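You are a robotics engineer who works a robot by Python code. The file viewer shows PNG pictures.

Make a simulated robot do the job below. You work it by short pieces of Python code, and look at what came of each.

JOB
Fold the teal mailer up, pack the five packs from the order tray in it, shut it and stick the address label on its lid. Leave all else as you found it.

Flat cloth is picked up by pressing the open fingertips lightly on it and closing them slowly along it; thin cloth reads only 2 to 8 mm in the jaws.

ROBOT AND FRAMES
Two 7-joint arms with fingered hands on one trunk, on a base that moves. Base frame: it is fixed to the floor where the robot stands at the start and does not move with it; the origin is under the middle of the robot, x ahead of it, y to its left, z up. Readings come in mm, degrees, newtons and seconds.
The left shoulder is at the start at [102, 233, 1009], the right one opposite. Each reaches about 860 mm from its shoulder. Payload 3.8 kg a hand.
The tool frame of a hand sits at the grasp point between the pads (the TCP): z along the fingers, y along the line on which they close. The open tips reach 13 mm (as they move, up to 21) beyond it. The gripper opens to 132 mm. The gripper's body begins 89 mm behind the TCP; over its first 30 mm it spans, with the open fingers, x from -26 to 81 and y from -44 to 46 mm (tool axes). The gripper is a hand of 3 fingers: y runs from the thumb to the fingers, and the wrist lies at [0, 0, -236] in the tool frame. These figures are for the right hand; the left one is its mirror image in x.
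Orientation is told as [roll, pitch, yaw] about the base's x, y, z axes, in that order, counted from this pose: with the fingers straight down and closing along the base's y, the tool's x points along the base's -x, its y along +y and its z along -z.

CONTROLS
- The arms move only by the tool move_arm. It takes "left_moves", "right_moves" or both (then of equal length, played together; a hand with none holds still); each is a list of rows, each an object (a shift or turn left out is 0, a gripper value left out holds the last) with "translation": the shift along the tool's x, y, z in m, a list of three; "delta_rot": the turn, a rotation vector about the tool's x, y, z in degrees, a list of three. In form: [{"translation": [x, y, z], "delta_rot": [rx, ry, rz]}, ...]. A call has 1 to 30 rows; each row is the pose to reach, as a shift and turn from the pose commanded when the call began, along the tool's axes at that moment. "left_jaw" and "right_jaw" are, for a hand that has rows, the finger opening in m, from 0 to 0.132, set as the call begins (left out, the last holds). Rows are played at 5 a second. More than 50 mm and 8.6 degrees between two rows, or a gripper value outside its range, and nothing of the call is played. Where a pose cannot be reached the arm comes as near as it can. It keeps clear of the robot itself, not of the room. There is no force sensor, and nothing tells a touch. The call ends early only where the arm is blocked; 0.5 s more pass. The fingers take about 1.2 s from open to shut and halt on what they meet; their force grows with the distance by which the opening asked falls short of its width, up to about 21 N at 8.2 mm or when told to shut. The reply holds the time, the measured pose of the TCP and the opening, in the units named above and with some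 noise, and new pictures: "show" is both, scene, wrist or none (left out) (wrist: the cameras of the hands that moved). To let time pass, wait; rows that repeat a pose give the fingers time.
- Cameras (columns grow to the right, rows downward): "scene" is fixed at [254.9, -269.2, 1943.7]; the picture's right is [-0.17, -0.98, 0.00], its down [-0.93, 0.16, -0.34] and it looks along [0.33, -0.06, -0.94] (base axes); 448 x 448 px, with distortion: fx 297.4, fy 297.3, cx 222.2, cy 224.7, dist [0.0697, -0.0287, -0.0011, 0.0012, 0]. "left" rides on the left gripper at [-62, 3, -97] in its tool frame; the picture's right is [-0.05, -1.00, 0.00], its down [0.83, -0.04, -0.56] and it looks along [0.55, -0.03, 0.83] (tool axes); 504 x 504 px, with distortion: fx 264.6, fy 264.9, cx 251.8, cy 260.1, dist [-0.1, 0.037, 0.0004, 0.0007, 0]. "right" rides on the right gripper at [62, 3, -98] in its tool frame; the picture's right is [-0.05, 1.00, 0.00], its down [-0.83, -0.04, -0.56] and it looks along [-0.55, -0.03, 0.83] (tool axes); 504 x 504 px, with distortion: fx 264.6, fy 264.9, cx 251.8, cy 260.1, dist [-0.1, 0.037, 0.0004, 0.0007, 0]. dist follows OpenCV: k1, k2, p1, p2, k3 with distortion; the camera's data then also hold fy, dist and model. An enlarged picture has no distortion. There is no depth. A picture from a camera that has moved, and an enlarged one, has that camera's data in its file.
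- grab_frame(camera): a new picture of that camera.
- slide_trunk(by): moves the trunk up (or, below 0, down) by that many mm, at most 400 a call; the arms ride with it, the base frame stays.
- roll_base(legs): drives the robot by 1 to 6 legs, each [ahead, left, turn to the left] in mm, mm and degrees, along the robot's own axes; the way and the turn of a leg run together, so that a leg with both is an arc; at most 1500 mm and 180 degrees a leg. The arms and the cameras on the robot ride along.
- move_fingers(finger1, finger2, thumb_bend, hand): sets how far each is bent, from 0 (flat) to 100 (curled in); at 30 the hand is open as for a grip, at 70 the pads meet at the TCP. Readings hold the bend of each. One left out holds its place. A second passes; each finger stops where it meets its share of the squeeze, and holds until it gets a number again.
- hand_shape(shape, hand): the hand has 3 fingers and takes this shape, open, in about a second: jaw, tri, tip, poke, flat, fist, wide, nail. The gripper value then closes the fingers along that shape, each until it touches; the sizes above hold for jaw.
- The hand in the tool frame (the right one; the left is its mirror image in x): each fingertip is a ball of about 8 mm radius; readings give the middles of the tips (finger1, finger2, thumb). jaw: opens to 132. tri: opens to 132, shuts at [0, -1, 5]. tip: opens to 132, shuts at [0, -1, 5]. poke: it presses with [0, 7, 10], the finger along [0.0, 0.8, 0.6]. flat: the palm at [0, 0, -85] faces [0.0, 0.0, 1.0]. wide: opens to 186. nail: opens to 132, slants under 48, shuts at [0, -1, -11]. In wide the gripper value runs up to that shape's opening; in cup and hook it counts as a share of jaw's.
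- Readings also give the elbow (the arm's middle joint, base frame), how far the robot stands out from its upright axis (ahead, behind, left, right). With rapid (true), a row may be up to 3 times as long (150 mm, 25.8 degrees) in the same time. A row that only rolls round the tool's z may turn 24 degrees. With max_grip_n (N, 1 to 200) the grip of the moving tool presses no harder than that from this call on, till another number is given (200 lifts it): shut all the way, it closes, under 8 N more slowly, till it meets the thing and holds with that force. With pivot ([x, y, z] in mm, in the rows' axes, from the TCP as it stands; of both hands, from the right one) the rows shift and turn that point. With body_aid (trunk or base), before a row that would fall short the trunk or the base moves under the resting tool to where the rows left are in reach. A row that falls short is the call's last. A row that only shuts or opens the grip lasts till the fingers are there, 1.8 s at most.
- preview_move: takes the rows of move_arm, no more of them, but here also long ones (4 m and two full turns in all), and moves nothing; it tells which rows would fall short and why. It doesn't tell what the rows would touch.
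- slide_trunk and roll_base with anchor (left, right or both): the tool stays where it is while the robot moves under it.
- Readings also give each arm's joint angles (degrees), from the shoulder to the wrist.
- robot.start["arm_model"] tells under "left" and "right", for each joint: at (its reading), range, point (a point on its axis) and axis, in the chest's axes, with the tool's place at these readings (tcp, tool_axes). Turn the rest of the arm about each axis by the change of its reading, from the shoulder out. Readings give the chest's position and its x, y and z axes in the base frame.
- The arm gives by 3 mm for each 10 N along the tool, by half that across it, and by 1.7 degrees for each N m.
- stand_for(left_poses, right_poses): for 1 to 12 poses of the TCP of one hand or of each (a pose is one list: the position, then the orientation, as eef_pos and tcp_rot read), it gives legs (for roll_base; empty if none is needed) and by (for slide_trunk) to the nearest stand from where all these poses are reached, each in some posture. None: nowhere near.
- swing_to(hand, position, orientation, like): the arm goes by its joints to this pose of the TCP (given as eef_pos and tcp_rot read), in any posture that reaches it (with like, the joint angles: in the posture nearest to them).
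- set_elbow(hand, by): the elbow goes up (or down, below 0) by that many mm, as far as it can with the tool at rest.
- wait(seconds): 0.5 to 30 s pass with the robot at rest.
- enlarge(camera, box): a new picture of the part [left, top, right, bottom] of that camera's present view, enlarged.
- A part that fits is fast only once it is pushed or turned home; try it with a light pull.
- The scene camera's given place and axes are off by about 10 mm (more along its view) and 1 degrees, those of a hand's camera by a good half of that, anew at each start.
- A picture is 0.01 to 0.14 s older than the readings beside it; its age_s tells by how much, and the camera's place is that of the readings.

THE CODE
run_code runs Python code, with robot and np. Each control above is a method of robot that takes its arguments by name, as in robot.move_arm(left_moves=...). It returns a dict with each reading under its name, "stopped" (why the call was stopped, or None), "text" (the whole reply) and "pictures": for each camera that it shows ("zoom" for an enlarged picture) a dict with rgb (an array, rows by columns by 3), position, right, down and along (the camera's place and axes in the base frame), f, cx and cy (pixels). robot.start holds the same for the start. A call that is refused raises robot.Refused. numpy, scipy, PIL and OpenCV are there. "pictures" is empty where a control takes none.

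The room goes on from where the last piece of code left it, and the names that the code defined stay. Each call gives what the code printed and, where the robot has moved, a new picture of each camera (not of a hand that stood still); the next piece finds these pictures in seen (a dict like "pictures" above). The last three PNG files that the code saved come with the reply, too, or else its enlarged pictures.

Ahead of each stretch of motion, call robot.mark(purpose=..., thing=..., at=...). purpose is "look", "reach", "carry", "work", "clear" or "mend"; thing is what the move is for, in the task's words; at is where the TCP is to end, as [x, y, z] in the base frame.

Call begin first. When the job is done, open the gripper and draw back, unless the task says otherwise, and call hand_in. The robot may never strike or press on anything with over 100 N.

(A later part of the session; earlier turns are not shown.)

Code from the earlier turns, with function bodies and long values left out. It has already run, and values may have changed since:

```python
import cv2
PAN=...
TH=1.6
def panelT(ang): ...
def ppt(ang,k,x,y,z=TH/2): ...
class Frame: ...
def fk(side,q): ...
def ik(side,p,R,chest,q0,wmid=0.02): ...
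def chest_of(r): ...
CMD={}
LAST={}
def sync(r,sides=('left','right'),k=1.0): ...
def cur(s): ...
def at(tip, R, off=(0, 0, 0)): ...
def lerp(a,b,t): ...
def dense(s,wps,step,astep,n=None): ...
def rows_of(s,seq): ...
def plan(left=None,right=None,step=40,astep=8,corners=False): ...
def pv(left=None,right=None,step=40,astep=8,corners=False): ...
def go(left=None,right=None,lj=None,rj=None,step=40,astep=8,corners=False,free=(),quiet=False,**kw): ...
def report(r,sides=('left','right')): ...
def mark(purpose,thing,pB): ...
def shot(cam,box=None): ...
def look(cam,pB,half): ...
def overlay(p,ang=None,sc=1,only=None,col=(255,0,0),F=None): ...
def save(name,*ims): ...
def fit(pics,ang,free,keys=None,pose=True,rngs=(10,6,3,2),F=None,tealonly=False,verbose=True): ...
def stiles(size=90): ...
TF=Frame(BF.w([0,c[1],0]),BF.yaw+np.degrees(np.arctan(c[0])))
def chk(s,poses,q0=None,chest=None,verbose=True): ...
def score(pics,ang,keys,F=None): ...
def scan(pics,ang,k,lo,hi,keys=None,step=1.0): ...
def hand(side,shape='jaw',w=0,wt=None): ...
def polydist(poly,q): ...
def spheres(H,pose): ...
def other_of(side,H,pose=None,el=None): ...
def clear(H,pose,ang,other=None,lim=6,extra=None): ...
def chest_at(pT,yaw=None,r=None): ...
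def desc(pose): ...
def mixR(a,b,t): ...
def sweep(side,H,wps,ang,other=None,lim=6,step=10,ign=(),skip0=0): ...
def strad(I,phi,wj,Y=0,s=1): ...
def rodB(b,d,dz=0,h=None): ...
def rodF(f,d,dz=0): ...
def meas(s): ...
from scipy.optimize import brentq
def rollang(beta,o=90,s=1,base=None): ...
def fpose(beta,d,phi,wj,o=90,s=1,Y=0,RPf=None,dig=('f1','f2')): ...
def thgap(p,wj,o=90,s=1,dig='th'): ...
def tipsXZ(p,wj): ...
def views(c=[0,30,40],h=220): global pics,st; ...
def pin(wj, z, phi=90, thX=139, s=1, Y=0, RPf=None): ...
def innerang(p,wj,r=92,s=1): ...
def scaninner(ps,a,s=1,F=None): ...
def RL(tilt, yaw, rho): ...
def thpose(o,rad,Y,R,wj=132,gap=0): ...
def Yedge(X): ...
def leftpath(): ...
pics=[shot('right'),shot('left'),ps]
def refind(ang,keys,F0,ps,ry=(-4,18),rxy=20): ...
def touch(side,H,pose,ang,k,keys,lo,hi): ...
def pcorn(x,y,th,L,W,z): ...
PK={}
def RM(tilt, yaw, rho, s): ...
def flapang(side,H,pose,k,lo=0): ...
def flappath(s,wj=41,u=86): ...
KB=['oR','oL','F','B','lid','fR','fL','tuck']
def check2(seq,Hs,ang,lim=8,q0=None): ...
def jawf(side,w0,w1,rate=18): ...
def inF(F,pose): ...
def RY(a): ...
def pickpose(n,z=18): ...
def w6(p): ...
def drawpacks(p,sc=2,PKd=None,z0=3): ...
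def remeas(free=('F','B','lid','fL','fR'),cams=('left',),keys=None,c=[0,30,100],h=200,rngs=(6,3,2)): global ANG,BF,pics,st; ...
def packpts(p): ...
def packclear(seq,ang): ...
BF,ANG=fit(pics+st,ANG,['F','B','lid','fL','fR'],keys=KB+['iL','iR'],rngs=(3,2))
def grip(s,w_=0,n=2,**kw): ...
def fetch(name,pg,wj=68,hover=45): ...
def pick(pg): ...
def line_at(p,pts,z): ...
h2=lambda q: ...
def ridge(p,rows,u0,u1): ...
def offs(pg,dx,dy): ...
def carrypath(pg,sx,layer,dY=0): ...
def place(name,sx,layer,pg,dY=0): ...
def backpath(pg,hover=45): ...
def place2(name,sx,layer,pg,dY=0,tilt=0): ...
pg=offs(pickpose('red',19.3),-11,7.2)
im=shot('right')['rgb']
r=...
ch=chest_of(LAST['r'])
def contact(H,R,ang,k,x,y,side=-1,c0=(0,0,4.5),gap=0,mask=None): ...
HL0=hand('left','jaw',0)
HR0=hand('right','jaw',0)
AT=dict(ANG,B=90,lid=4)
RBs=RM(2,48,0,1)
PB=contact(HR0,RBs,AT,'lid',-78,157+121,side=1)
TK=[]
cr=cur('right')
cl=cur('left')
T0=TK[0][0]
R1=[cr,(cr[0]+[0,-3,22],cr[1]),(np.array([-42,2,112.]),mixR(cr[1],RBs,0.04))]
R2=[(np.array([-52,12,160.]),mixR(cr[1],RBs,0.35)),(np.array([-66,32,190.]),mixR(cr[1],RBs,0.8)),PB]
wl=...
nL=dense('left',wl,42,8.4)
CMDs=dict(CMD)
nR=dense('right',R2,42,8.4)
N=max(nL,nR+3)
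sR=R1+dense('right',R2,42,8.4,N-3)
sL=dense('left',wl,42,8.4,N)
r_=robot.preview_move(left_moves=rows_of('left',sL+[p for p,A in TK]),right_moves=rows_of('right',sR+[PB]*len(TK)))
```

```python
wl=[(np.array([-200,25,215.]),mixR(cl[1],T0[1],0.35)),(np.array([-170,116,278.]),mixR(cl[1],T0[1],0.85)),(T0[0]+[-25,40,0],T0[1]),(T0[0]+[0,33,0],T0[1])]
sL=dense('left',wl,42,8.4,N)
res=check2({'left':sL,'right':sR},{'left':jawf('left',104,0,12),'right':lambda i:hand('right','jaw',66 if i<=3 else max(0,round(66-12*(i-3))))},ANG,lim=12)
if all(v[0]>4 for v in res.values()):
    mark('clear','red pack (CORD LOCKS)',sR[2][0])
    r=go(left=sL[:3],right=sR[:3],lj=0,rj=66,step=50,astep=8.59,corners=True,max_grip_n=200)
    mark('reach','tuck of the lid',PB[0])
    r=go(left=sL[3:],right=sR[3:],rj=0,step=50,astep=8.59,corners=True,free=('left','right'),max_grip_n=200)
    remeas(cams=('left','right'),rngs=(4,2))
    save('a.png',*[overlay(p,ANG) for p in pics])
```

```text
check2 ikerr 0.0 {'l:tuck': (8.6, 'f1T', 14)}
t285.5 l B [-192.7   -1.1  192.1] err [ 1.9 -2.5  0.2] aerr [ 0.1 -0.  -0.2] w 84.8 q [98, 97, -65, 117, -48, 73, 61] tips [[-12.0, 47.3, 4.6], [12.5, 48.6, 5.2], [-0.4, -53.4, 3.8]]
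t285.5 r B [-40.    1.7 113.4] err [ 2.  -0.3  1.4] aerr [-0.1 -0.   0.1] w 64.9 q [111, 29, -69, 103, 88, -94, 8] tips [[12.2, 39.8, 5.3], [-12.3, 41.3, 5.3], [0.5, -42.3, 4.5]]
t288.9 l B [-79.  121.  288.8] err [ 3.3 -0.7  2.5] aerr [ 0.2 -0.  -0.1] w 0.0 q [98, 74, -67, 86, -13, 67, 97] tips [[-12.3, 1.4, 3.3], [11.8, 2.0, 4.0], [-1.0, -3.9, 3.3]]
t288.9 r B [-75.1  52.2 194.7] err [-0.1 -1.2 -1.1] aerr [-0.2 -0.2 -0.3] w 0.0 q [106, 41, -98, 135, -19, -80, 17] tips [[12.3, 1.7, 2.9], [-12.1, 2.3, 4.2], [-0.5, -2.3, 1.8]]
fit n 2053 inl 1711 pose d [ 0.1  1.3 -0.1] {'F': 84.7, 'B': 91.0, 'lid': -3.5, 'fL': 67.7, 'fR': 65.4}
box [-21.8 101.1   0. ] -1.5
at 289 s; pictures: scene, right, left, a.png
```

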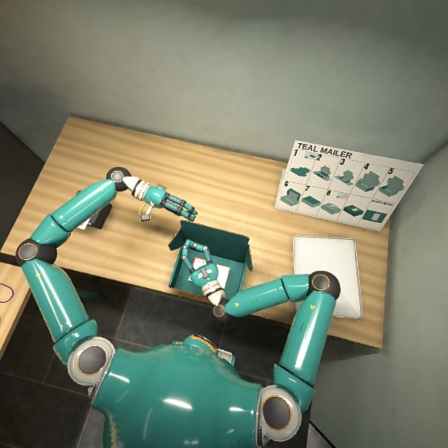

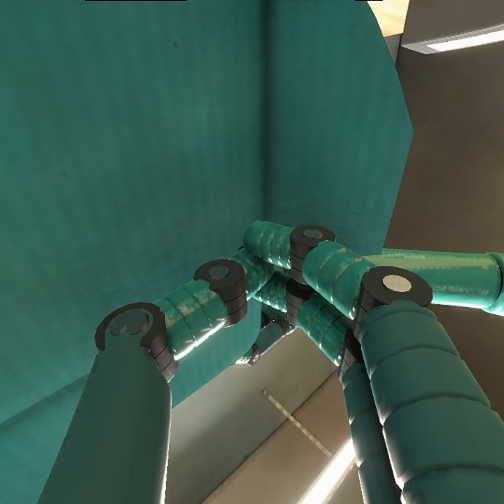

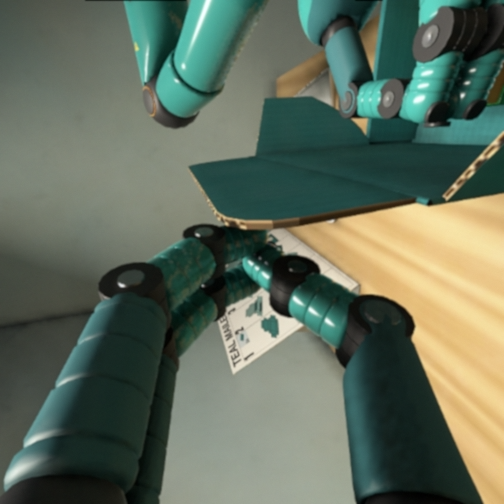

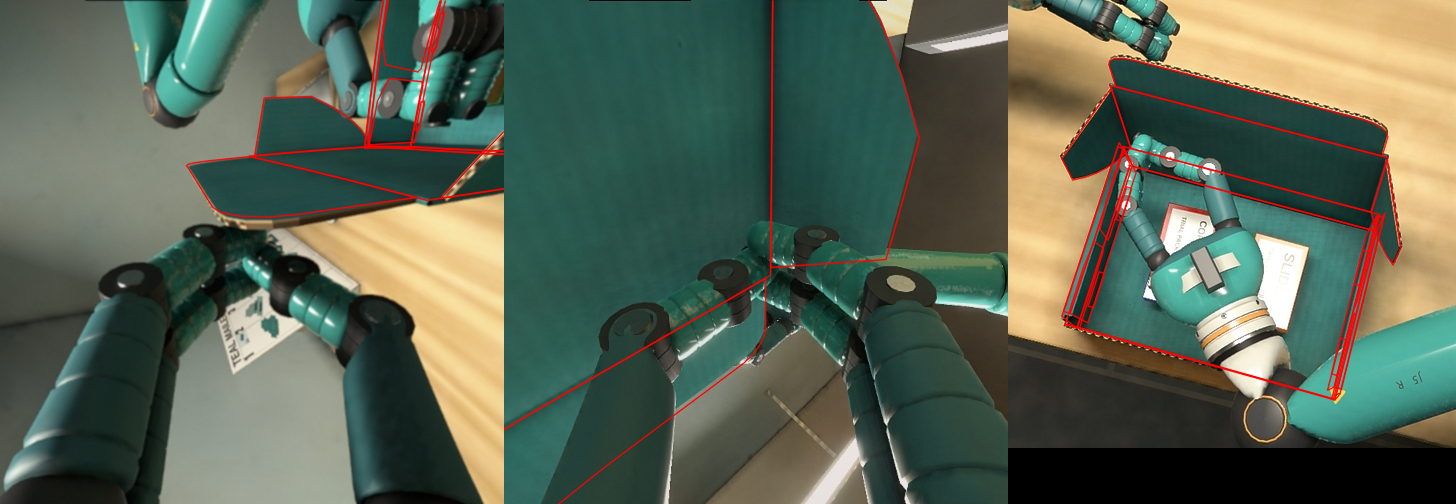

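```python
mark('work','tuck of the lid',TK[-1][0][0])
r=go(left=[p for p,A in TK[:4]],step=18,astep=8,corners=True); report(r,['right'])
pics=[shot('left'),shot('right'),look('scene',[0,30,120],200)]; st=stiles()
a=scan(pics+st,dict(ANG,tuck=40),'lid',-6,20,keys=['lid','fL','fR'])
a=scan(pics+st,a,'tuck',0,70,keys=['tuck'])
G,a=fit(pics+st,a,['F','B','lid','tuck'],keys=KB+['iL','iR'],rngs=(8,5,3,2)); print(TF.b(G.O).round(1),G.yaw-TF.yaw)
save('a.png',*[overlay(p,a,F=G) for p in pics])
```

```text
t290.8 l B [-82.4  47.2 284.3] err [-0.2  1.4  2.9] aerr [ 0.1 -0.3  0.2] w 0.0 q [95, 86, -64, 105, -17, 60, 81] tips [[-12.6, -0.6, 3.9], [12.4, 1.0, 4.5], [0.1, -3.0, 2.0]]
t290.8 r B [-74.8  49.3 194.5] err [ 0.3 -2.4 -0.9] aerr [-0.2 -0.2  0.3] w 0.0 q [106, 41, -98, 136, -19, -80, 17] tips [[12.2, 4.4, 4.2], [-12.8, 2.9, 5.2], [0.4, -2.4, 3.4]]
scan lid [(18.0, 3170), (9.0, 2259), (6.0, 1426)]
scan tuck [(2.0, 650), (6.0, 553), (8.0, 421)]
fit n 1666 inl 1183 pose d [ 0.5 -3.5  0.9] {'F': 83.7, 'B': 89.9, 'lid': 16.2, 'tuck': 14.6}
[-21.3  97.6   0. ] -0.6619073582747248
at 291 s; pictures: scene, right, left, a.png
```

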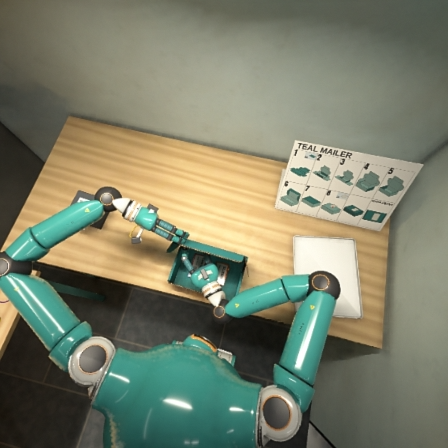

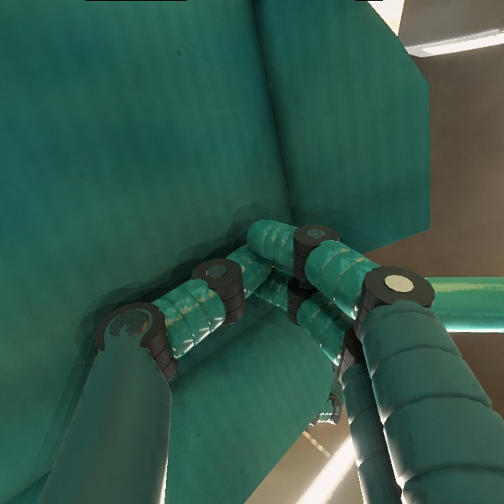

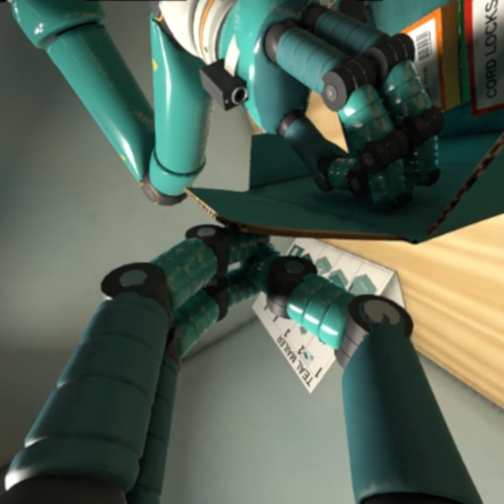

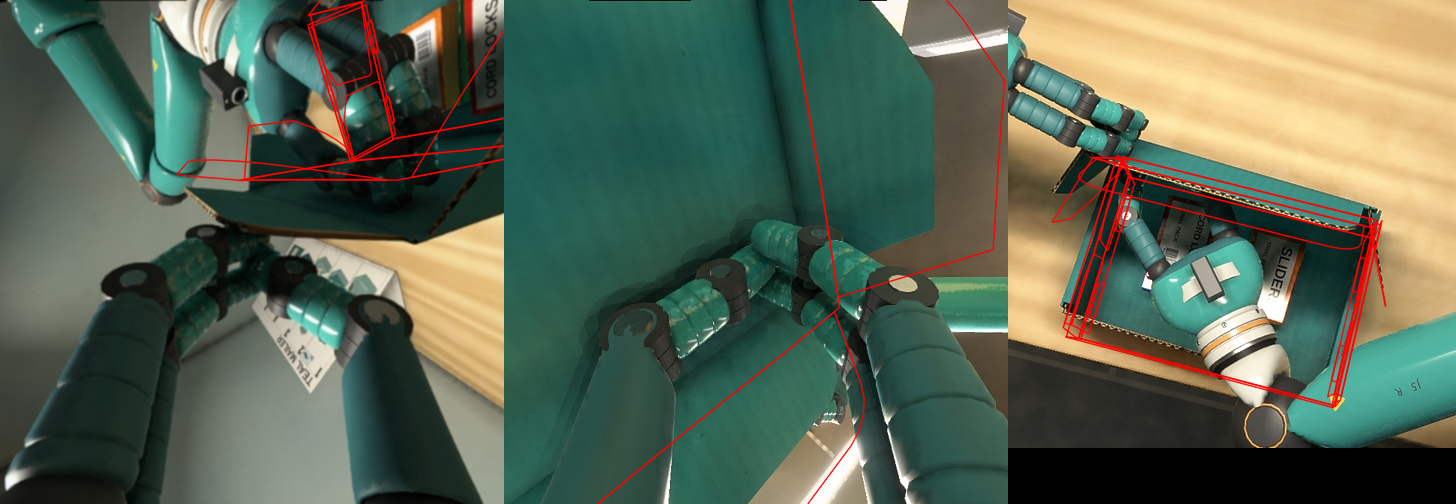

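```python
def refind2(ang,keys,F0,ps,ry,rx,ryy,st_=4.):
    best=[]
    for yw in np.arange(ry[0],ry[1]+.1,1.5):
        for dx in np.arange(rx[0],rx[1]+.1,st_):
            for dy in np.arange(ryy[0],ryy[1]+.1,st_):
                F=Frame(F0.w([dx,dy,0]),F0.yaw+yw); best.append((round(score(ps,ang,keys,F)),yw,dx,dy))
    best.sort(reverse=True); print([tuple(float(v) for v in b) for b in best[:3]]); _,yw,dx,dy=best[0]; return Frame(F0.w([dx,dy,0]),F0.yaw+yw)
F=refind2(dict(ANG,lid=12,tuck=35),['F','oL','oR','iL','iR'],BF,[pics[2]],(-7.5,3),(-8,8),(0,24),3.)
def scan2(ps,ang,k1,r1,k2,r2,keys,F):
    res=[(score(ps,dict(ang,**{k1:x,k2:y}),keys,F),x,y) for x in r1 for y in r2]; res.sort(reverse=True); print([(round(s_),float(x),float(y)) for s_,x,y in res[:3]]); return dict(ang,**{k1:res[0][1],k2:res[0][2]})
a=scan2(pics,ANG,'lid',np.arange(4,22,1.),'tuck',np.arange(10,55,3.),['lid','tuck','fL','fR'],F)
G,a=fit(pics+st,a,['F','B','lid','tuck','fL','fR'],keys=KB+['iL','iR'],rngs=(5,3,2),F=F); print(TF.b(G.O).round(1),G.yaw-TF.yaw)
save('a.png',*[overlay(p,a,F=G) for p in pics])
```

```text
[(767.0, 0.0, -5.0, 15.0), (755.0, -1.5, -5.0, 12.0), (748.0, 3.0, -5.0, 3.0)]
[(1374, 14.0, 28.0), (1283, 13.0, 19.0), (1283, 14.0, 31.0)]
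fit n 2059 inl 1662 pose d [-0.2 -2.9 -1.4] {'F': 84.9, 'B': 93.7, 'lid': 8.8, 'tuck': 33.3, 'fL': 66.9, 'fR': 63.6}
[-26.7 113.3   0. ] -2.8814508254054907
at 291 s; pictures: a.png
```

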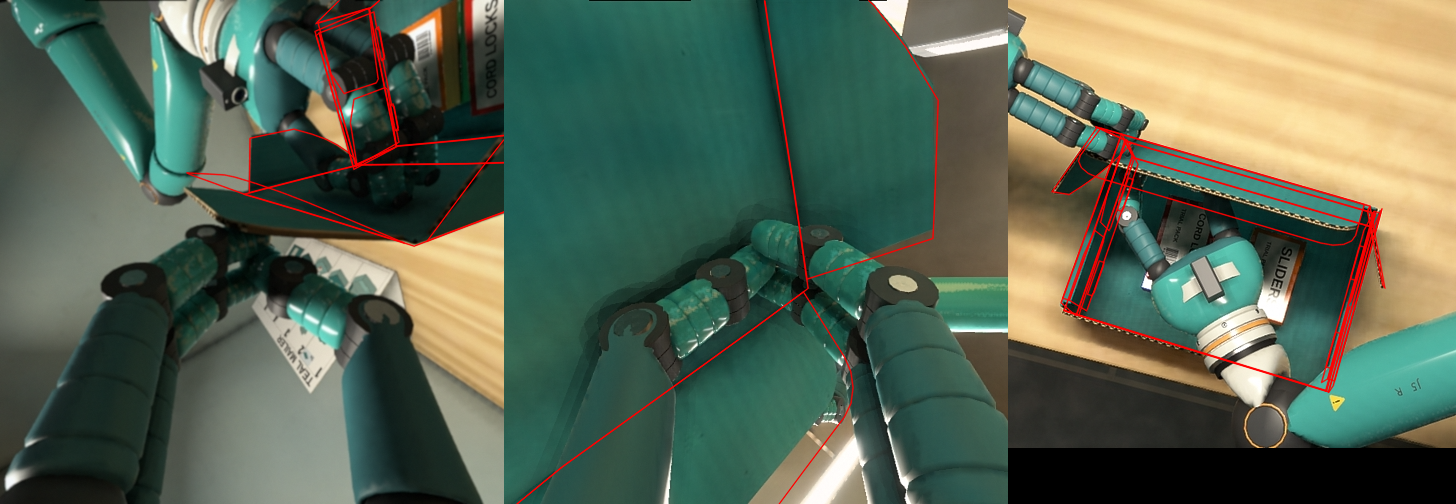

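```python
a=scan(pics+st,a,'tuck',5,45,keys=['tuck']) if 0 else a
sc=[(score(pics,dict(a,tuck=t),['tuck'],G),t) for t in range(8,42,2)]; print([(round(s_),t) for s_,t in sc]); a['tuck']=max(sc)[1]
G,a=fit(pics+st,a,['F','B','lid','tuck','fL','fR'],keys=KB+['iL','iR'],rngs=(3,2),F=G)
BF=G; ANG=dict(a)
print(clear(HL0,meas('left'),ANG,None,6),clear(HR0,meas('right'),ANG,None,6),desc(cur('left')),desc(cur('right')))
AT=dict(ANG,lid=ANG['lid']+1.5)
cr=cur('right'); RB2=RM(-9,48+(-1.4),0,1); tipB=cr[0]+cr[1]@np.array([0,0,8.]); PB2=at(tipB,RB2,[0,0,8.])
TK=[]
for f,rho,tl in((36,62,23),(48,55,25),(60,48,27),(74,40,29),(88,32,30)):
    A=dict(AT,tuck=f); p=contact(HL0,RL(tl,-7,rho),A,'tuck',-76,317+48); TK.append((p,A)); print(f,desc(p),clear(HL0,p,A,other_of('right',HR0,PB2),2),[c for c in clear(HR0,PB2,A,None,10) if 'lid' not in c[1]])
r_=robot.preview_move(left_moves=rows_of('left',[p for p,A in TK]),right_moves=rows_of('right',[lerp(cr,PB2,min(1,(i+1)/3)) for i in range(len(TK))])); print(r_['text'][:200])
save('a.png',*[overlay(p,ANG) for p in pics])
```

```text
[(6, 8), (33, 10), (1, 12), (19, 14), (158, 16), (475, 18), (442, 20), (644, 22), (322, 24), (71, 26), (85, 28), (123, 30), (40, 32), (107, 34), (33, 36), (-6, 38), (-29, 40)]
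fit n 1988 inl 1662 pose d [ 0.  -0.3 -0.1] {'F': 85.0, 'B': 93.4, 'lid': 9.1, 'tuck': 21.6, 'fL': 66.8, 'fR': 63.4}
[(0.9, 'f1N-tuck'), (0.9, 'f1T-tuck'), (3.6, 'f12-tuck')] [(-3.2, 'thT-lid'), (-1.5, 'th2-lid'), (-1.4, 'thN-lid'), (1.8, 'th1-lid'), (5.3, 'f2N-lid'), (5.3, 'f2T-lid')] p[-78  32 281] z[ 92 -11 -37] y[ 29 -44  85] p[-71  38 195] z[-69  73  -4] y[-73 -69   0]
36 p[-80  13 277] z[ 91 -11 -39] y[ 29 -51  81] [(-0.0, 'f1N-tuck'), (0.3, 'f1T-tuck')] []
48 p[-80   4 270] z[ 90 -11 -42] y[ 27 -61  74] [(0.0, 'f1N-tuck'), (0.4, 'f1T-tuck')] []
60 p[-80  -3 261] z[ 88 -11 -45] y[ 25 -71  66] [(-0.0, 'f1N-tuck'), (0.3, 'thN-tuck'), (0.5, 'f1T-tuck')] []
74 p[-80  -9 250] z[ 87 -11 -48] y[ 22 -80  56] [(-0.0, 'thN-tuck'), (1.8, 'thT-tuck'), (1.9, 'th2-tuck')] []
88 p[-80 -11 239] z[ 86 -11 -50] y[ 16 -87  46] [(0.0, 'th2-tuck'), (0.2, 'thN-tuck'), (1.4, 'th1-tuck'), (1.6, 'thT-tuck')] []
every row is in reach
left fingertips at the last pose, as now bent (base frame): [[499.0, -176.0, 1031.0], [503.0, -191.0, 1049.0], [505.0, -183.0, 1039.0]]
right fingertips at the last pose, as now
at 291 s; pictures: scene, a.png
```

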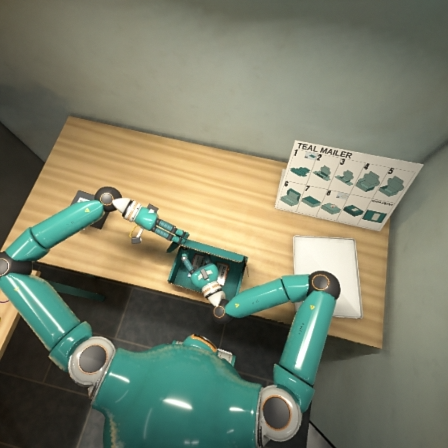

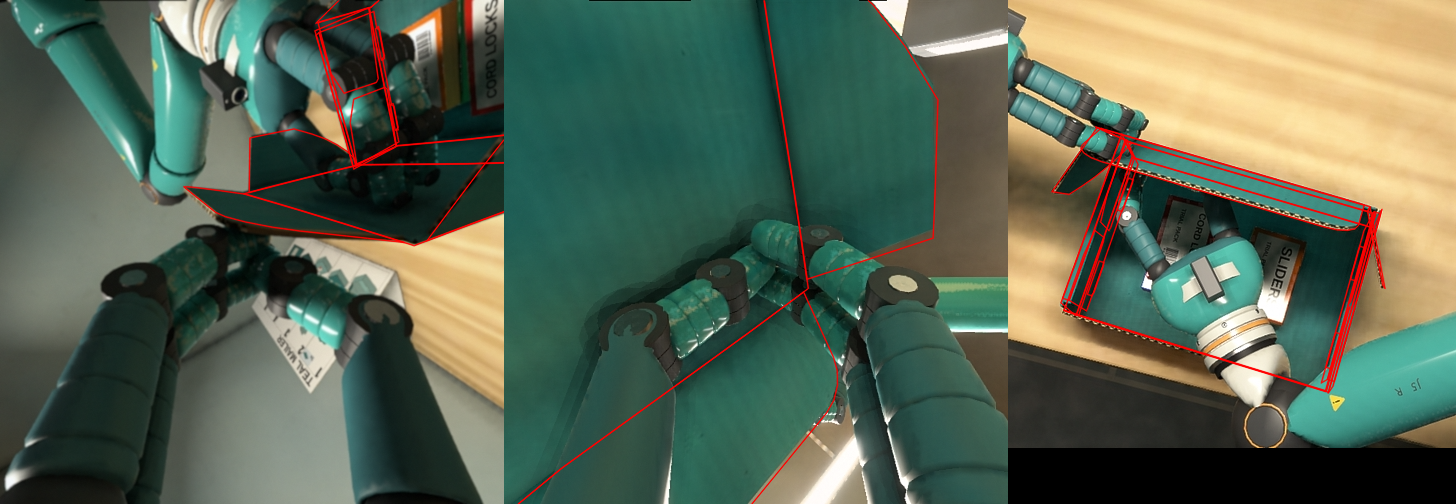

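```python
mark('work','tuck of the lid',TK[-1][0][0])
r=go(left=[p for p,A in TK],right=[lerp(cr,PB2,min(1,(i+1)/3)) for i in range(len(TK))],step=50,astep=8.59,corners=True)
def track(free,ang0,cams=('left','right'),c=[0,30,120],grid=None,body=((-4.5,3),(-6,6),(-6,12)),keys=None):
    global pics,st,BF,ANG
    pics=[shot(k) for k in cams]+[look('scene',c,200)]; st=stiles()
    F=refind2(ang0,['F','oL','oR','iL','iR'],BF,[pics[-1]],*body,3.)
    a=ang0
    if grid: a=scan2(pics,ang0,'lid',grid[0],'tuck',grid[1],['lid','tuck','fL','fR'],F)
    BF,ANG=fit(pics+st,a,list(free),keys=keys or KB+['iL','iR'],rngs=(5,3,2),F=F); print('box',TF.b(BF.O).round(1),round(BF.yaw-TF.yaw,1))
    save('a.png',*[overlay(p,ANG) for p in pics])
track(['F','B','lid','tuck','fL','fR'],dict(ANG,tuck=85),grid=(np.arange(6,22,1.),np.arange(62,98,2.)))
```

```text
t292.2 l B [-80.8 -13.3 241.5] err [-1.  -1.8  2.4] aerr [ 0.  -0.1 -0.2] w 0.0 q [89, 90, -58, 116, -27, 57, 53] tips [[-11.7, 0.7, 3.4], [12.4, 1.0, 4.5], [-0.2, -4.1, 3.5]]
t292.2 r B [-70.5  38.9 195.4] err [0.5 0.8 1.5] aerr [-0.  -0.2 -0.1] w 0.0 q [100, 38, -101, 131, -38, -82, 20] tips [[12.2, 4.4, 4.2], [-12.8, 2.9, 5.2], [0.5, -1.3, 3.3]]
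[(755.0, 0.0, 0.0, 3.0), (720.0, 1.5, 0.0, 3.0), (677.0, 1.5, -3.0, 3.0)]
[(1226, 9.0, 86.0), (1198, 9.0, 88.0), (1193, 9.0, 90.0)]
fit n 2170 inl 1741 pose d [ 0.1 -1.1 -0. ] {'F': 84.8, 'B': 92.6, 'lid': 9.9, 'tuck': 88.4, 'fL': 64.8, 'fR': 63.3}
box [-26.5 114.9   0. ] -3.0
at 293 s; pictures: scene, right, left, a.png
```

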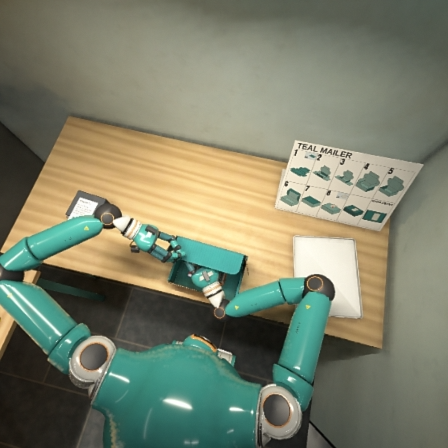

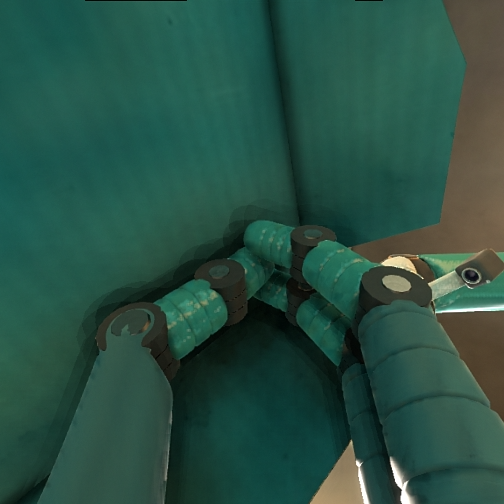

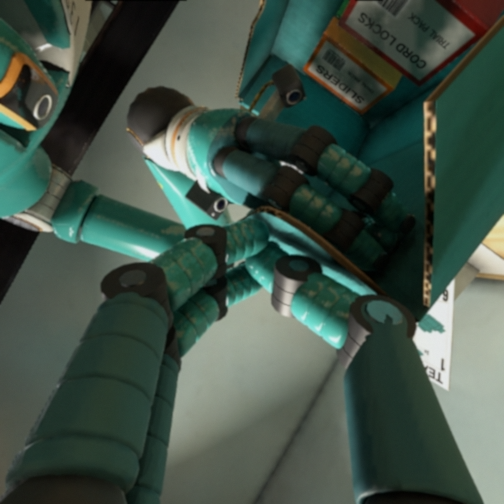

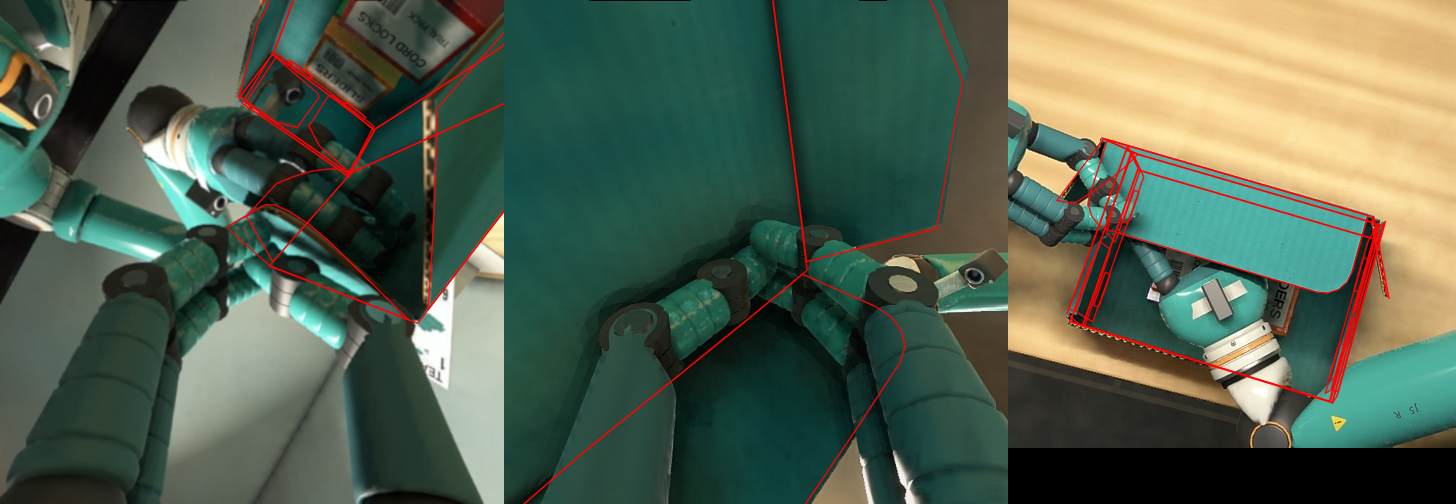

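```python
HL100=hand('left','jaw',100); isf=np.array([n[0]=='f' for n in HL100[2]]); ist=np.array([n[:2]=='th' for n in HL100[2]])
XA=-78
def lidang(theta,f=45,ang=None):
    A=dict(ang or ANG); A['lid']=180-theta-A['B']; A['tuck']=f
    al=np.interp(theta,[40,60,76],[86,78,A['fL']]) if theta<76 else A['fL']; A['fL']=A['fR']=al; return A
def apose(theta,zt=60,gapT=1.0,gapF=0,tilt=12,yaw=-7,ang=None,wj=100):
    H=hand('left','jaw',wj); A=lidang(theta,ang=ang); T=panelT(A); iT=np.where(H[2]=='thT')[0][0]
    def dd(p,k,m): R,t=T[k]; return (polydist(PAN[k][3],(spheres(H,p)[m]-t)@R)-H[1][m]).min()
    def pose(rho):
        R=RL(tilt,yaw,rho); y=brentq(lambda y:min(dd(at([XA,y,zt],R,H[0][iT]),k,ist) for k in('B','oL'))-gapT,86,130); return at([XA,y,zt],R,H[0][iT])
    rho=125.
    while dd(pose(rho),'lid',isf)>gapF: rho-=2
    rho=brentq(lambda x:dd(pose(x),'lid',isf)-gapF,rho,rho+2); return pose(rho),rho,A
for th_ in (88,75,60,45,34,20,10,0):
    p,rho,A=apose(th_); print(th_,round(rho),desc(p),clear(HL100,p,A,None,5))
RF=RM(62,68,0,1); PF=contact(HR0,RF,ANG,'F',XA,-81.7-56,gap=1.0); print('fence',desc(PF),clear(HR0,PF,lidang(40),None,10))
TP=[]
for th_,f,d in((35,45,50),(34,60,49),(32,75,46),(30,90,42),(27,103,38),(21,104,34),(17,104,30)):
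    A=lidang(th_,f); p=contact(HR0,RF,A,'tuck',XA,317+d); TP.append((p,A)); print(th_,f,desc(p),'tip',ppt(A,'tuck',0,386.5).round(1),clear(HR0,p,A,other_of('left',HL100,apose(th_)[0]),5))
print('front top',ppt(ANG,'F',50,-157,TH).round(1))
cr=cur('right')
wB=[(cr[0]+[28,-35,-8],cr[1]),(np.array([-45,-55,170.]),mixR(cr[1],RF,0.3)),(np.array([-70,-108,115.]),mixR(cr[1],RF,0.8)),(PF[0]+[0,-8,12],RF),PF]
wU=[(PF[0]+[0,-35,40],RF),(TP[0][0][0]+[0,-32,0],RF),(TP[0][0][0]+[0,-15,14],RF)]
_=pv(right=wB+wU+[p for p,A in TP])
```

```text
88 94 p[-70  93 118] z[ 97 -12 -21] y[22  5 98] [(-0.0, 'f1T-lid'), (0.8, 'f12-lid'), (1.0, 'th1-oL'), (1.8, 'thT-B'), (2.1, 'f1N-lid'), (2.4, 'f11-lid'), (2.5, 'th2-B')]
75 83 p[-71  82 118] z[ 97 -12 -21] y[ 19 -14  97] [(0.0, 'f1T-lid'), (1.0, 'th1-oL'), (1.6, 'f12-lid'), (1.7, 'thT-B'), (2.0, 'f1N-lid'), (2.5, 'th2-B'), (3.7, 'f11-lid')]
60 71 p[-74  70 115] z[ 97 -12 -21] y[ 16 -35  92] [(0.0, 'f1T-lid'), (1.0, 'th1-oL'), (1.6, 'thT-B'), (1.9, 'f12-lid'), (2.1, 'f1N-lid'), (2.6, 'th2-B'), (4.2, 'th1-B')]
45 58 p[-76  58 110] z[ 97 -12 -21] y[ 11 -54  83] [(0.0, 'f1T-lid'), (1.0, 'th1-oL'), (1.6, 'thT-B'), (2.1, 'f12-lid'), (2.3, 'f1N-lid'), (2.6, 'th2-B'), (4.2, 'th0-oL')]
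34 49 p[-78  51 104] z[ 97 -12 -21] y[  8 -67  74] [(0.0, 'f1T-lid'), (1.0, 'th1-oL'), (1.5, 'thT-B'), (2.2, 'f12-lid'), (2.4, 'f1N-lid'), (2.7, 'th2-B'), (3.9, 'th0-oL')]
20 37 p[-81  43  95] z[ 97 -12 -21] y[  3 -81  58] [(0.0, 'f1T-lid'), (1.0, 'th1-oL'), (1.5, 'thT-B'), (2.1, 'f12-lid'), (2.7, 'f1N-lid'), (2.7, 'th2-B'), (3.6, 'th0-oL')]
10 28 p[-83  38  87] z[ 97 -12 -21] y[ -1 -89  45] [(-0.0, 'f1T-lid'), (1.0, 'th1-oL'), (1.5, 'thT-B'), (2.1, 'f12-lid'), (2.7, 'th2-B'), (3.0, 'f1N-lid'), (3.5, 'th0-oL')]
0 19 p[-86  35  79] z[ 97 -12 -21] y[ -5 -95  31] [(0.0, 'f1T-lid'), (1.0, 'th1-oL'), (1.4, 'thT-B'), (1.9, 'f12-lid'), (2.8, 'th2-B'), (3.2, 'f1N-lid'), (3.4, 'th0-oL')]
fence p[ -77 -106   59] z[-18  44 -88] y[-93 -37   0] [(1.0, 'f2T-F'), (1.1, 'f2N-F'), (4.0, 'thN-F'), (4.6, 'th2-F'), (5.0, 'thT-F'), (5.2, 'f22-F'), (6.7, 'th1-F')]
35 45 p[ -77 -107  179] z[-18  44 -88] y[-93 -37   0] tip [   0.  -121.3  155.7] [(-0.0, 'f1N-tuck'), (2.5, 'thN-tuck'), (3.7, 'f1T-tuck')]
34 60 p[ -77 -106  160] z[-18  44 -88] y[-93 -37   0] tip [   0.  -116.9  135. ] [(-0.0, 'thN-tuck'), (2.5, 'f1N-tuck'), (3.3, 'thT-tuck'), (4.0, 'f2N-tuck')]
32 75 p[ -77 -103  144] z[-18  44 -88] y[-93 -37   0] tip [   0.  -108.3  113.4] [(-0.0, 'thN-tuck'), (2.5, 'f2N-tuck'), (3.7, 'thT-tuck')]
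30 90 p[-77 -97 131] z[-18  44 -88] y[-93 -37   0] tip [  0.  -95.1  95.8] [(0.0, 'thN-tuck'), (0.8, 'f2N-tuck'), (3.6, 'f2T-tuck'), (3.7, 'thT-tuck')]
27 103 p[-77 -91 120] z[-18  44 -88] y[-93 -37   0] tip [  0.  -81.1  81.2] [(-0.0, 'f2N-tuck'), (0.9, 'thN-tuck'), (1.8, 'f2T-tuck'), (3.8, 'thT-tuck')]
21 104 p[-77 -93 106] z[-18  44 -88] y[-93 -37   0] tip [  0.  -79.6  64.4] [(0.0, 'f2N-tuck'), (1.2, 'f2T-tuck'), (1.6, 'thN-tuck'), (4.0, 'thT-tuck')]
17 104 p[-77 -95  98] z[-18  44 -88] y[-93 -37   0] tip [  0.  -78.4  53.4] [(0.0, 'f2N-tuck'), (0.8, 'f2T-tuck'), (2.0, 'thN-tuck'), (4.0, 'thT-tuck'), (5.0, 'thN-F')]
front top [ 50.  -87.7  75.9]
18 rows: right hand would fall short: row 3, 4, 5, 6, 7, 8, 9, 10, 11, 12, 13, 14, 15, 16, 17, 18 (row 3: the arm would meet the robot's body; short by 12.0 mm and 5.0 degrees; another posture of the arm reaches the last pose; with body_aid the robot looks for a place from which the rows are in reach)
right fingertips at the last pose, as now bent (base frame): [[423.0, -145.0, 891.0], [444.0, -148.0, 903.0], [432.0, -150.0, 899.0]]
at 295 s; pictures: scene
```

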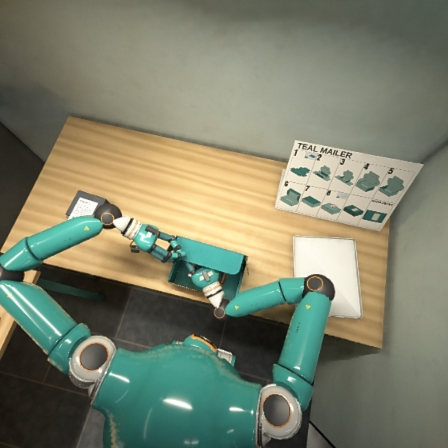

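```python
cl=cur('left'); pA88,_,_=apose(88)
PAw=(np.array([-88,140,245.]),mixR(TK[0][0][1],pA88[1],0.7))
wl=[TK[2][0],TK[0][0],(TK[0][0][0]+[0,22,28],TK[0][0][1]),(np.array([-84,95,300.]),mixR(TK[0][0][1],pA88[1],0.35)),PAw]
for A in (dict(ANG,tuck=44,lid=9),dict(ANG,tuck=44,lid=-2),dict(ANG,tuck=50,lid=3)): sweep('left',HL0,wl[2:],A,lim=10,skip0=8)
c=chest_at((7,-364))
for p in (PAw,(pA88[0]+[0,22,20],pA88[1]),apose(0)[0]): print(ik('left',BF.w(p[0]),BF.R@p[1],c,np.array([95,80,-65,90,-15,60,90.]))[:2])
mark('clear','tuck of the lid',PAw[0])
r=go(left=wl,step=30,free=('left',))
r=robot.roll_base(legs=[[-70,0,0]],anchor='left'); LAST['r']=r; print(r['stopped'],TF.b(r['robot x, y, heading'][:2]+[802]).round()); sync(r); report(r)
track(['F','B','lid','tuck','fL','fR'],dict(ANG,tuck=45,lid=2),grid=(np.arange(-6,12,1.),np.arange(34,58,2.)),body=((-1.5,1.5),(-3,3),(-3,3)))
```

```text
sweep []
sweep [((5.7, 8), 'thN-tuck'), ((6.7, 8), 'thT-tuck'), ((8.3, 8), 'th2-tuck')]
sweep []
(array([103. ,  50. , -72.6,  37.7, -14.1,  90.6,  83.6]), np.float64(0.003235483083119953))
(array([ 90.2,  50.3, -71.1,  48.1, -12.9,  81. ,  83.8]), np.float64(0.0014429055127641987))
(array([ 70.4,  59.1, -55.3,  72.5, -23.8,  71.4,   9.1]), np.float64(0.0013625283523923917))
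t297.7 l B [-88.3 139.8 242.9] err [-0.3 -0.2 -2.1] aerr [0.3 0.2 0. ] w 0.0 q [95, 67, -68, 72, -14, 74, 87] tips [[-11.7, 0.7, 3.4], [12.4, 1.0, 4.5], [0.2, -2.4, 2.2]]
None [   8. -369.    0.]
t300.4 l B [-87.6 140.3 243.8] err [0. 0. 0.] aerr [0. 0. 0.] w 0.0 q [101, 50, -69, 39, -17, 90, 84] tips [[-11.7, -0.7, 4.0], [12.5, -0.1, 4.1], [-0.1, -2.1, 1.9]]
t300.4 r B [-66.2 -32.5 194. ] err [0. 0. 0.] aerr [0. 0. 0.] w 0.0 q [100, 38, -101, 130, -38, -82, 20] tips [[12.2, 2.5, 4.4], [-12.0, 2.8, 3.9], [0.2, -2.0, 1.6]]
[(883.0, 0.0, 0.0, 0.0), (874.0, -1.5, 0.0, 0.0), (859.0, -1.5, 0.0, -3.0)]
[(2240, -1.0, 46.0), (2203, -1.0, 50.0), (2202, -1.0, 44.0)]
fit n 2173 inl 1841 pose d [-0.4 -1.2  0.3] {'F': 85.2, 'B': 91.8, 'lid': -0.4, 'tuck': 49.8, 'fL': 66.5, 'fR': 64.4}
box [-27.  113.7   0. ] -2.7
at 301 s; pictures: scene, right, left, a.png
```

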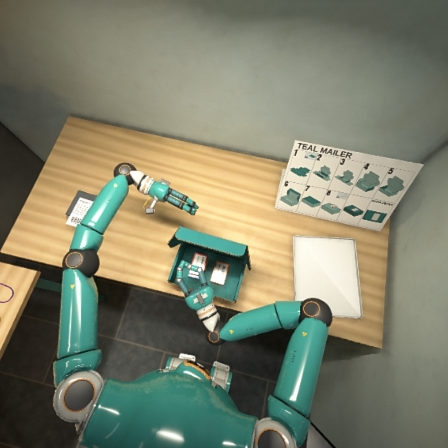

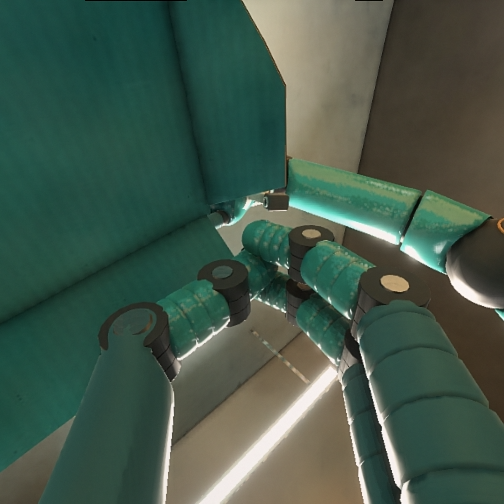

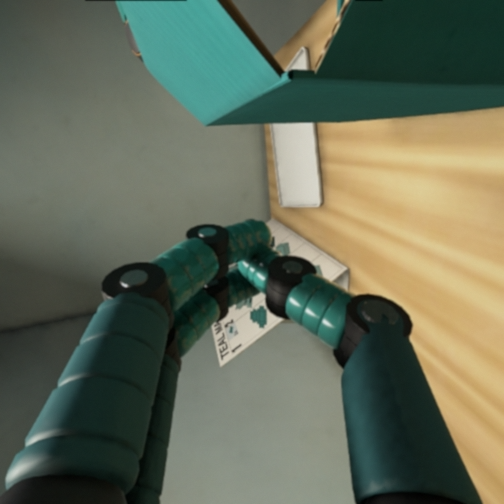

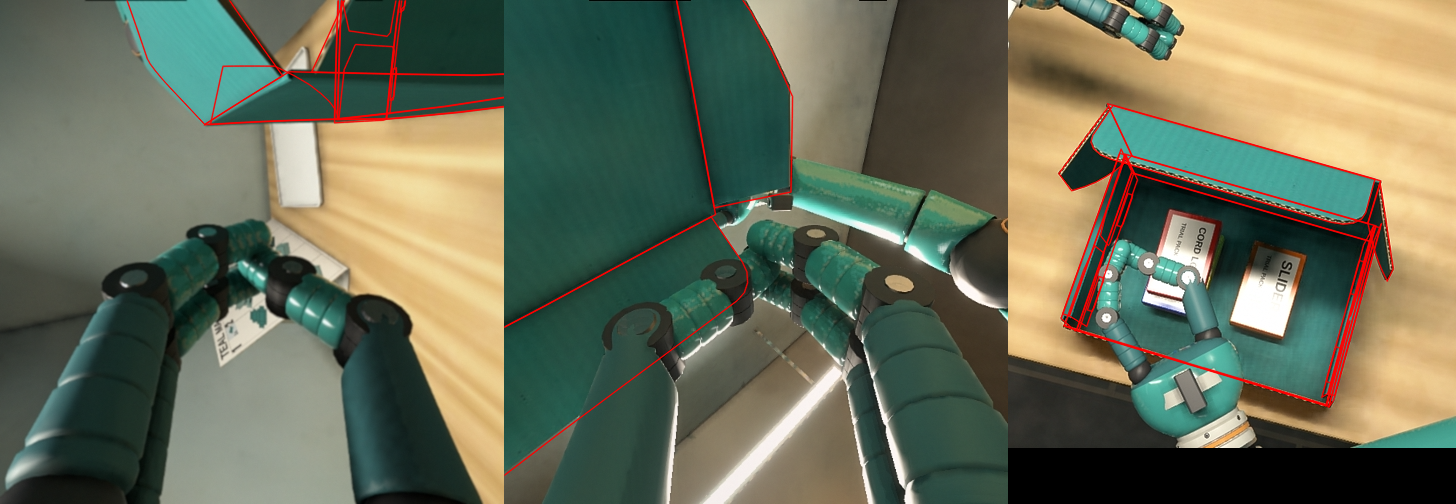

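```python
ANG['tuck']=48
def closing_poses():
    global PF,TP,wU
    PF=contact(HR0,RF,ANG,'F',XA,-81.7-56,gap=0.5); TP=[]
    for th_,f,d in((35,47,50),(34,60,49),(32,75,46),(30,90,42),(27,103,38),(21,104,34),(17,104,30)):
        A=lidang(th_,f); TP.append((contact(HR0,RF,A,'tuck',XA,317+d),A,th_))
    wU=[(PF[0]+[0,-35,40],RF),(TP[0][0][0]+[0,-34,0],RF),(TP[0][0][0]+[0,-15,14],RF)]
closing_poses()
cr=cur('right'); cl=cur('left')
wB=[(np.array([-70,-72,165.]),mixR(cr[1],RF,0.45)),(np.array([-76,-114,112.]),mixR(cr[1],RF,0.9)),(PF[0]+[0,-7,10],RF),PF]
_=pv(right=wB+wU+[t[0] for t in TP]); ok1='every row' in _['text']
pA,_r,_A=apose(88.6,gapT=2.5,gapF=3)
wl=[(pA[0]+[-4,30,50],mixR(cl[1],pA[1],0.7)),(pA[0]+[0,12,4],pA[1]),pA]
_=pv(left=wl+[apose(t)[0] for t in(75,60,45,34,20,10,0)]); ok2='every row' in _['text']
seq=plan(wl,wB,35,8); res=check2(seq,{'left':jawf('left',0,100,18),'right':HR0},ANG,lim=8)
```

```text
17 rows: every row is in reach
right fingertips at the last pose, as now bent (base frame): [[422.0, -144.0, 892.0], [443.0, -146.0, 903.0], [432.0, -147.0, 899.0]]
14 rows: every row is in reach
left fingertips at the last pose, as now bent (base frame): [[544.0, -196.0, 869.0], [548.0, -204.0, 891.0], [549.0, -200.0, 880.0]]
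check2 ikerr 0.0 {'r:F': (0.5, 'f2T', 10), 'l:B': (2.5, 'thT', 10), 'l:eBL': (5.9, 'th1', 10), 'l:oL': (2.5, 'th1', 10), 'l:rL': (7.6, 'th1', 10), 'l:iL': (7.4, 'th1', 10), 'l:lid': (3.1, 'f1T', 10), 'l:fL': (7.6, 'f10', 10)}
at 304 s; pictures: scene
```

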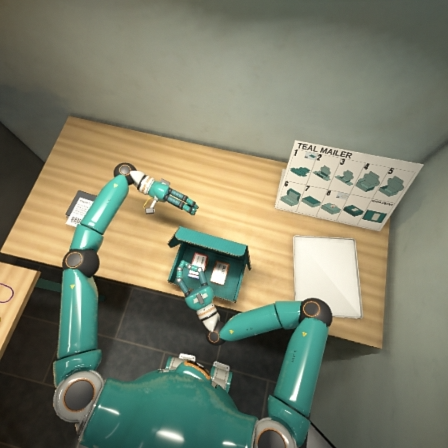

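```python
mark('reach','lid of the mailer',pA[0])
r=go(left=seq['left'],right=seq['right'],lj=100,step=50,astep=8.59,corners=True,free=('left','right'))
mark('work','lid of the mailer: shut it',apose(35)[0][0])
r=go(left=[apose(t,gapT=2)[0] for t in(80,71,62)],right=[PF]*3,step=50,astep=8.59,corners=True)
track(['F','B','lid','tuck','fL','fR'],lidang(62,48),grid=(np.arange(18,32,1.),np.arange(42,54,2.)),body=((-3,3),(-3,3),(-6,3)))
z=[look('scene',[s*118,55,80],42) for s in(-1,1)]
save('b.png',*[cv2.convertScaleAbs(k['rgb'],alpha=1.4) for k in z])
```

```text
t306.2 l B [-70.5  95.9 117.8] err [-0.7 -0.8  0. ] aerr [ 0.4 -0.4  0. ] w 99.1 q [85, 54, -69, 57, -14, 76, 84] tips [[-11.8, 57.8, 4.7], [11.5, 57.8, 5.2], [0.3, -58.5, 3.5]]
t306.2 r B [ -76.6 -108.2   58.4] err [ 0.6 -3.2 -0.8] aerr [ 0.1 -0.   0.3] w 0.0 q [101, 19, -75, 117, 51, -98, 6] tips [[12.2, 2.5, 4.4], [-12.0, 2.8, 3.9], [-0.4, 0.3, 1.9]]
t307.4 l B [-74.1  74.9 117.8] err [-0.8  2.2  2.3] aerr [-0.9  0.   0.6] w 103.4 q [80, 58, -63, 66, -18, 73, 64] tips [[-12.2, 64.0, 4.2], [11.5, 57.8, 5.2], [-0.1, -59.0, 4.3]]
t307.4 r B [ -78.  -106.2   58.1] err [-0.8 -1.2 -1.1] aerr [-0.2 -0.1  0.3] w 0.0 q [101, 19, -74, 116, 52, -98, 6] tips [[12.2, 2.5, 4.4], [-11.3, 1.5, 4.1], [-0.2, -0.4, 1.6]]
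[(555.0, 0.0, -3.0, 0.0), (526.0, -1.5, -3.0, -6.0), (512.0, 0.0, -3.0, -3.0)]
[(1338, 22.0, 46.0), (1308, 22.0, 44.0), (1276, 22.0, 48.0)]
fit n 2494 inl 2096 pose d [-1.5 -0.3  1.7] {'F': 88.2, 'B': 89.7, 'lid': 24.6, 'tuck': 44.7, 'fL': 78.9, 'fR': 80.1}
box [-31.5 113.6   0. ] -1.0
at 310 s; pictures: scene, right, left, a.png, b.png
```

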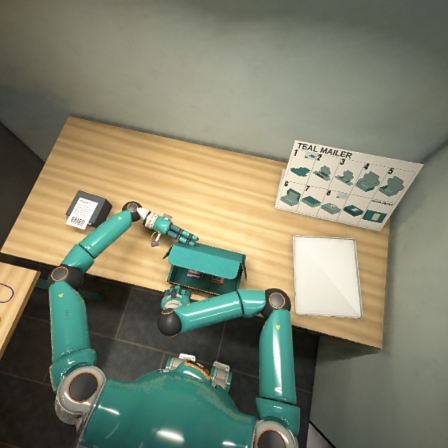

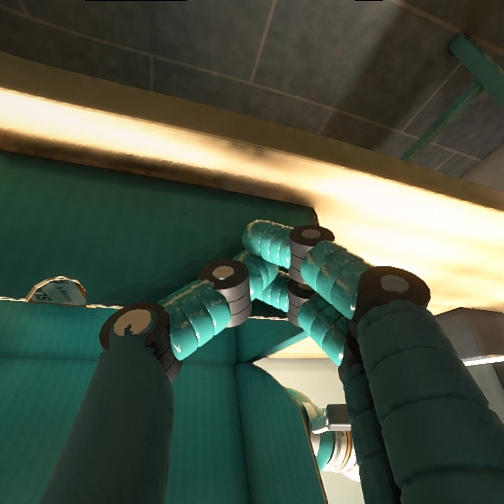

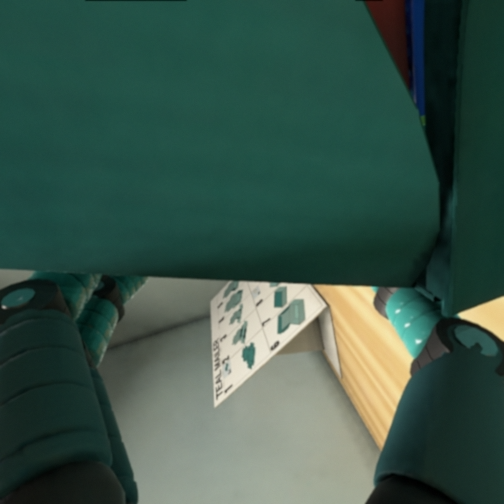

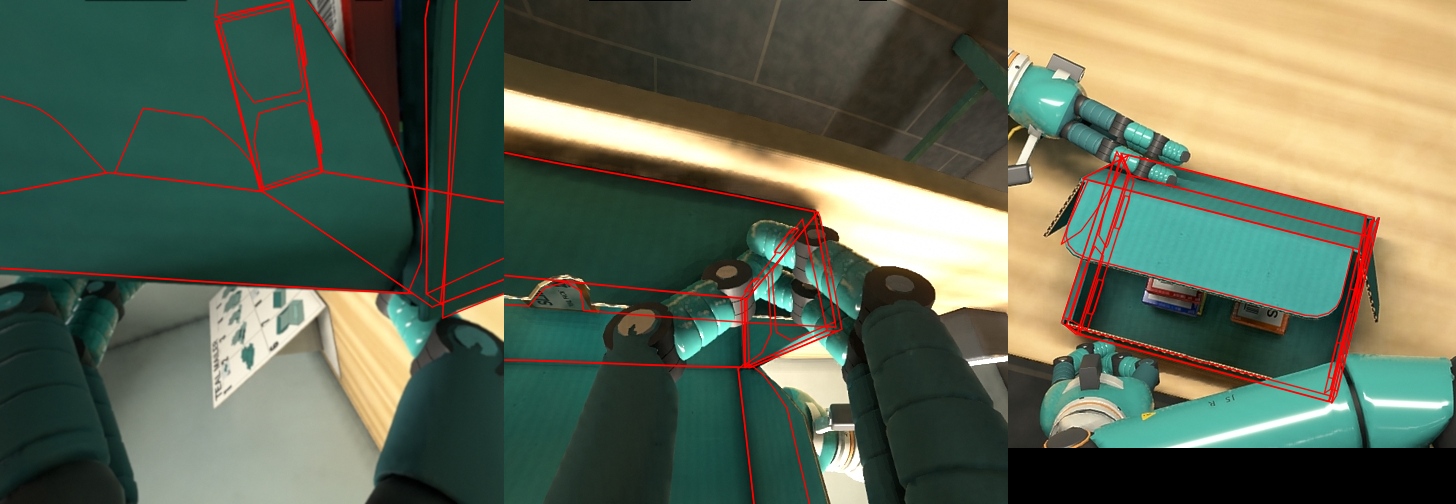

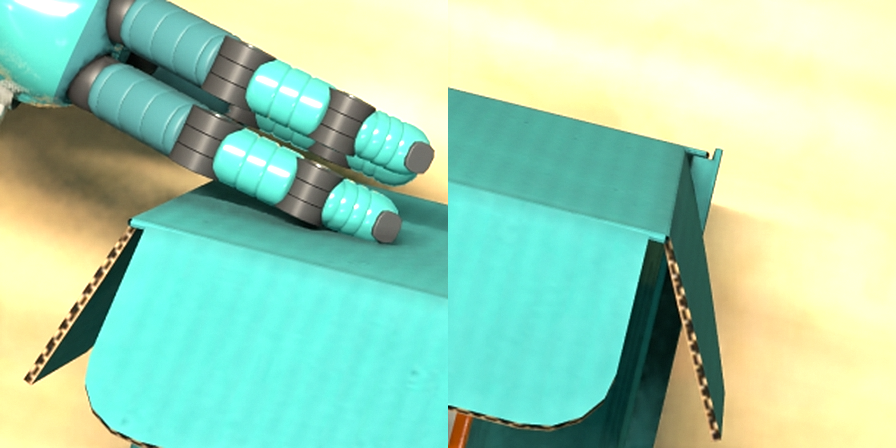

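```python
a=scan(pics+st,ANG,'fL',50,90,keys=['fL']); a=scan(pics+st,a,'fR',50,90,keys=['fR'])
z1=shot('left',[370,160,504,330]) if 0 else shot('left',[344,160,504,320]); z2=shot('right',[220,300,340,420]); z3=look('right',[118,60,80],50)
save('a.png',*[cv2.convertScaleAbs(k['rgb'],alpha=2.2) for k in (z1,z2,z3)])
save('b.png',*[overlay(k,a,only=['fL','fR','rL','rR','iL','iR','lid','B','oL']) for k in (z1,z2,z3)])
```

```text
scan fL [(68.0, 993), (63.0, 645), (77.0, 506)]
scan fR [(64.0, 1256), (80.0, 1029), (87.0, 780)]
at 312 s; pictures: a.png, b.png
```

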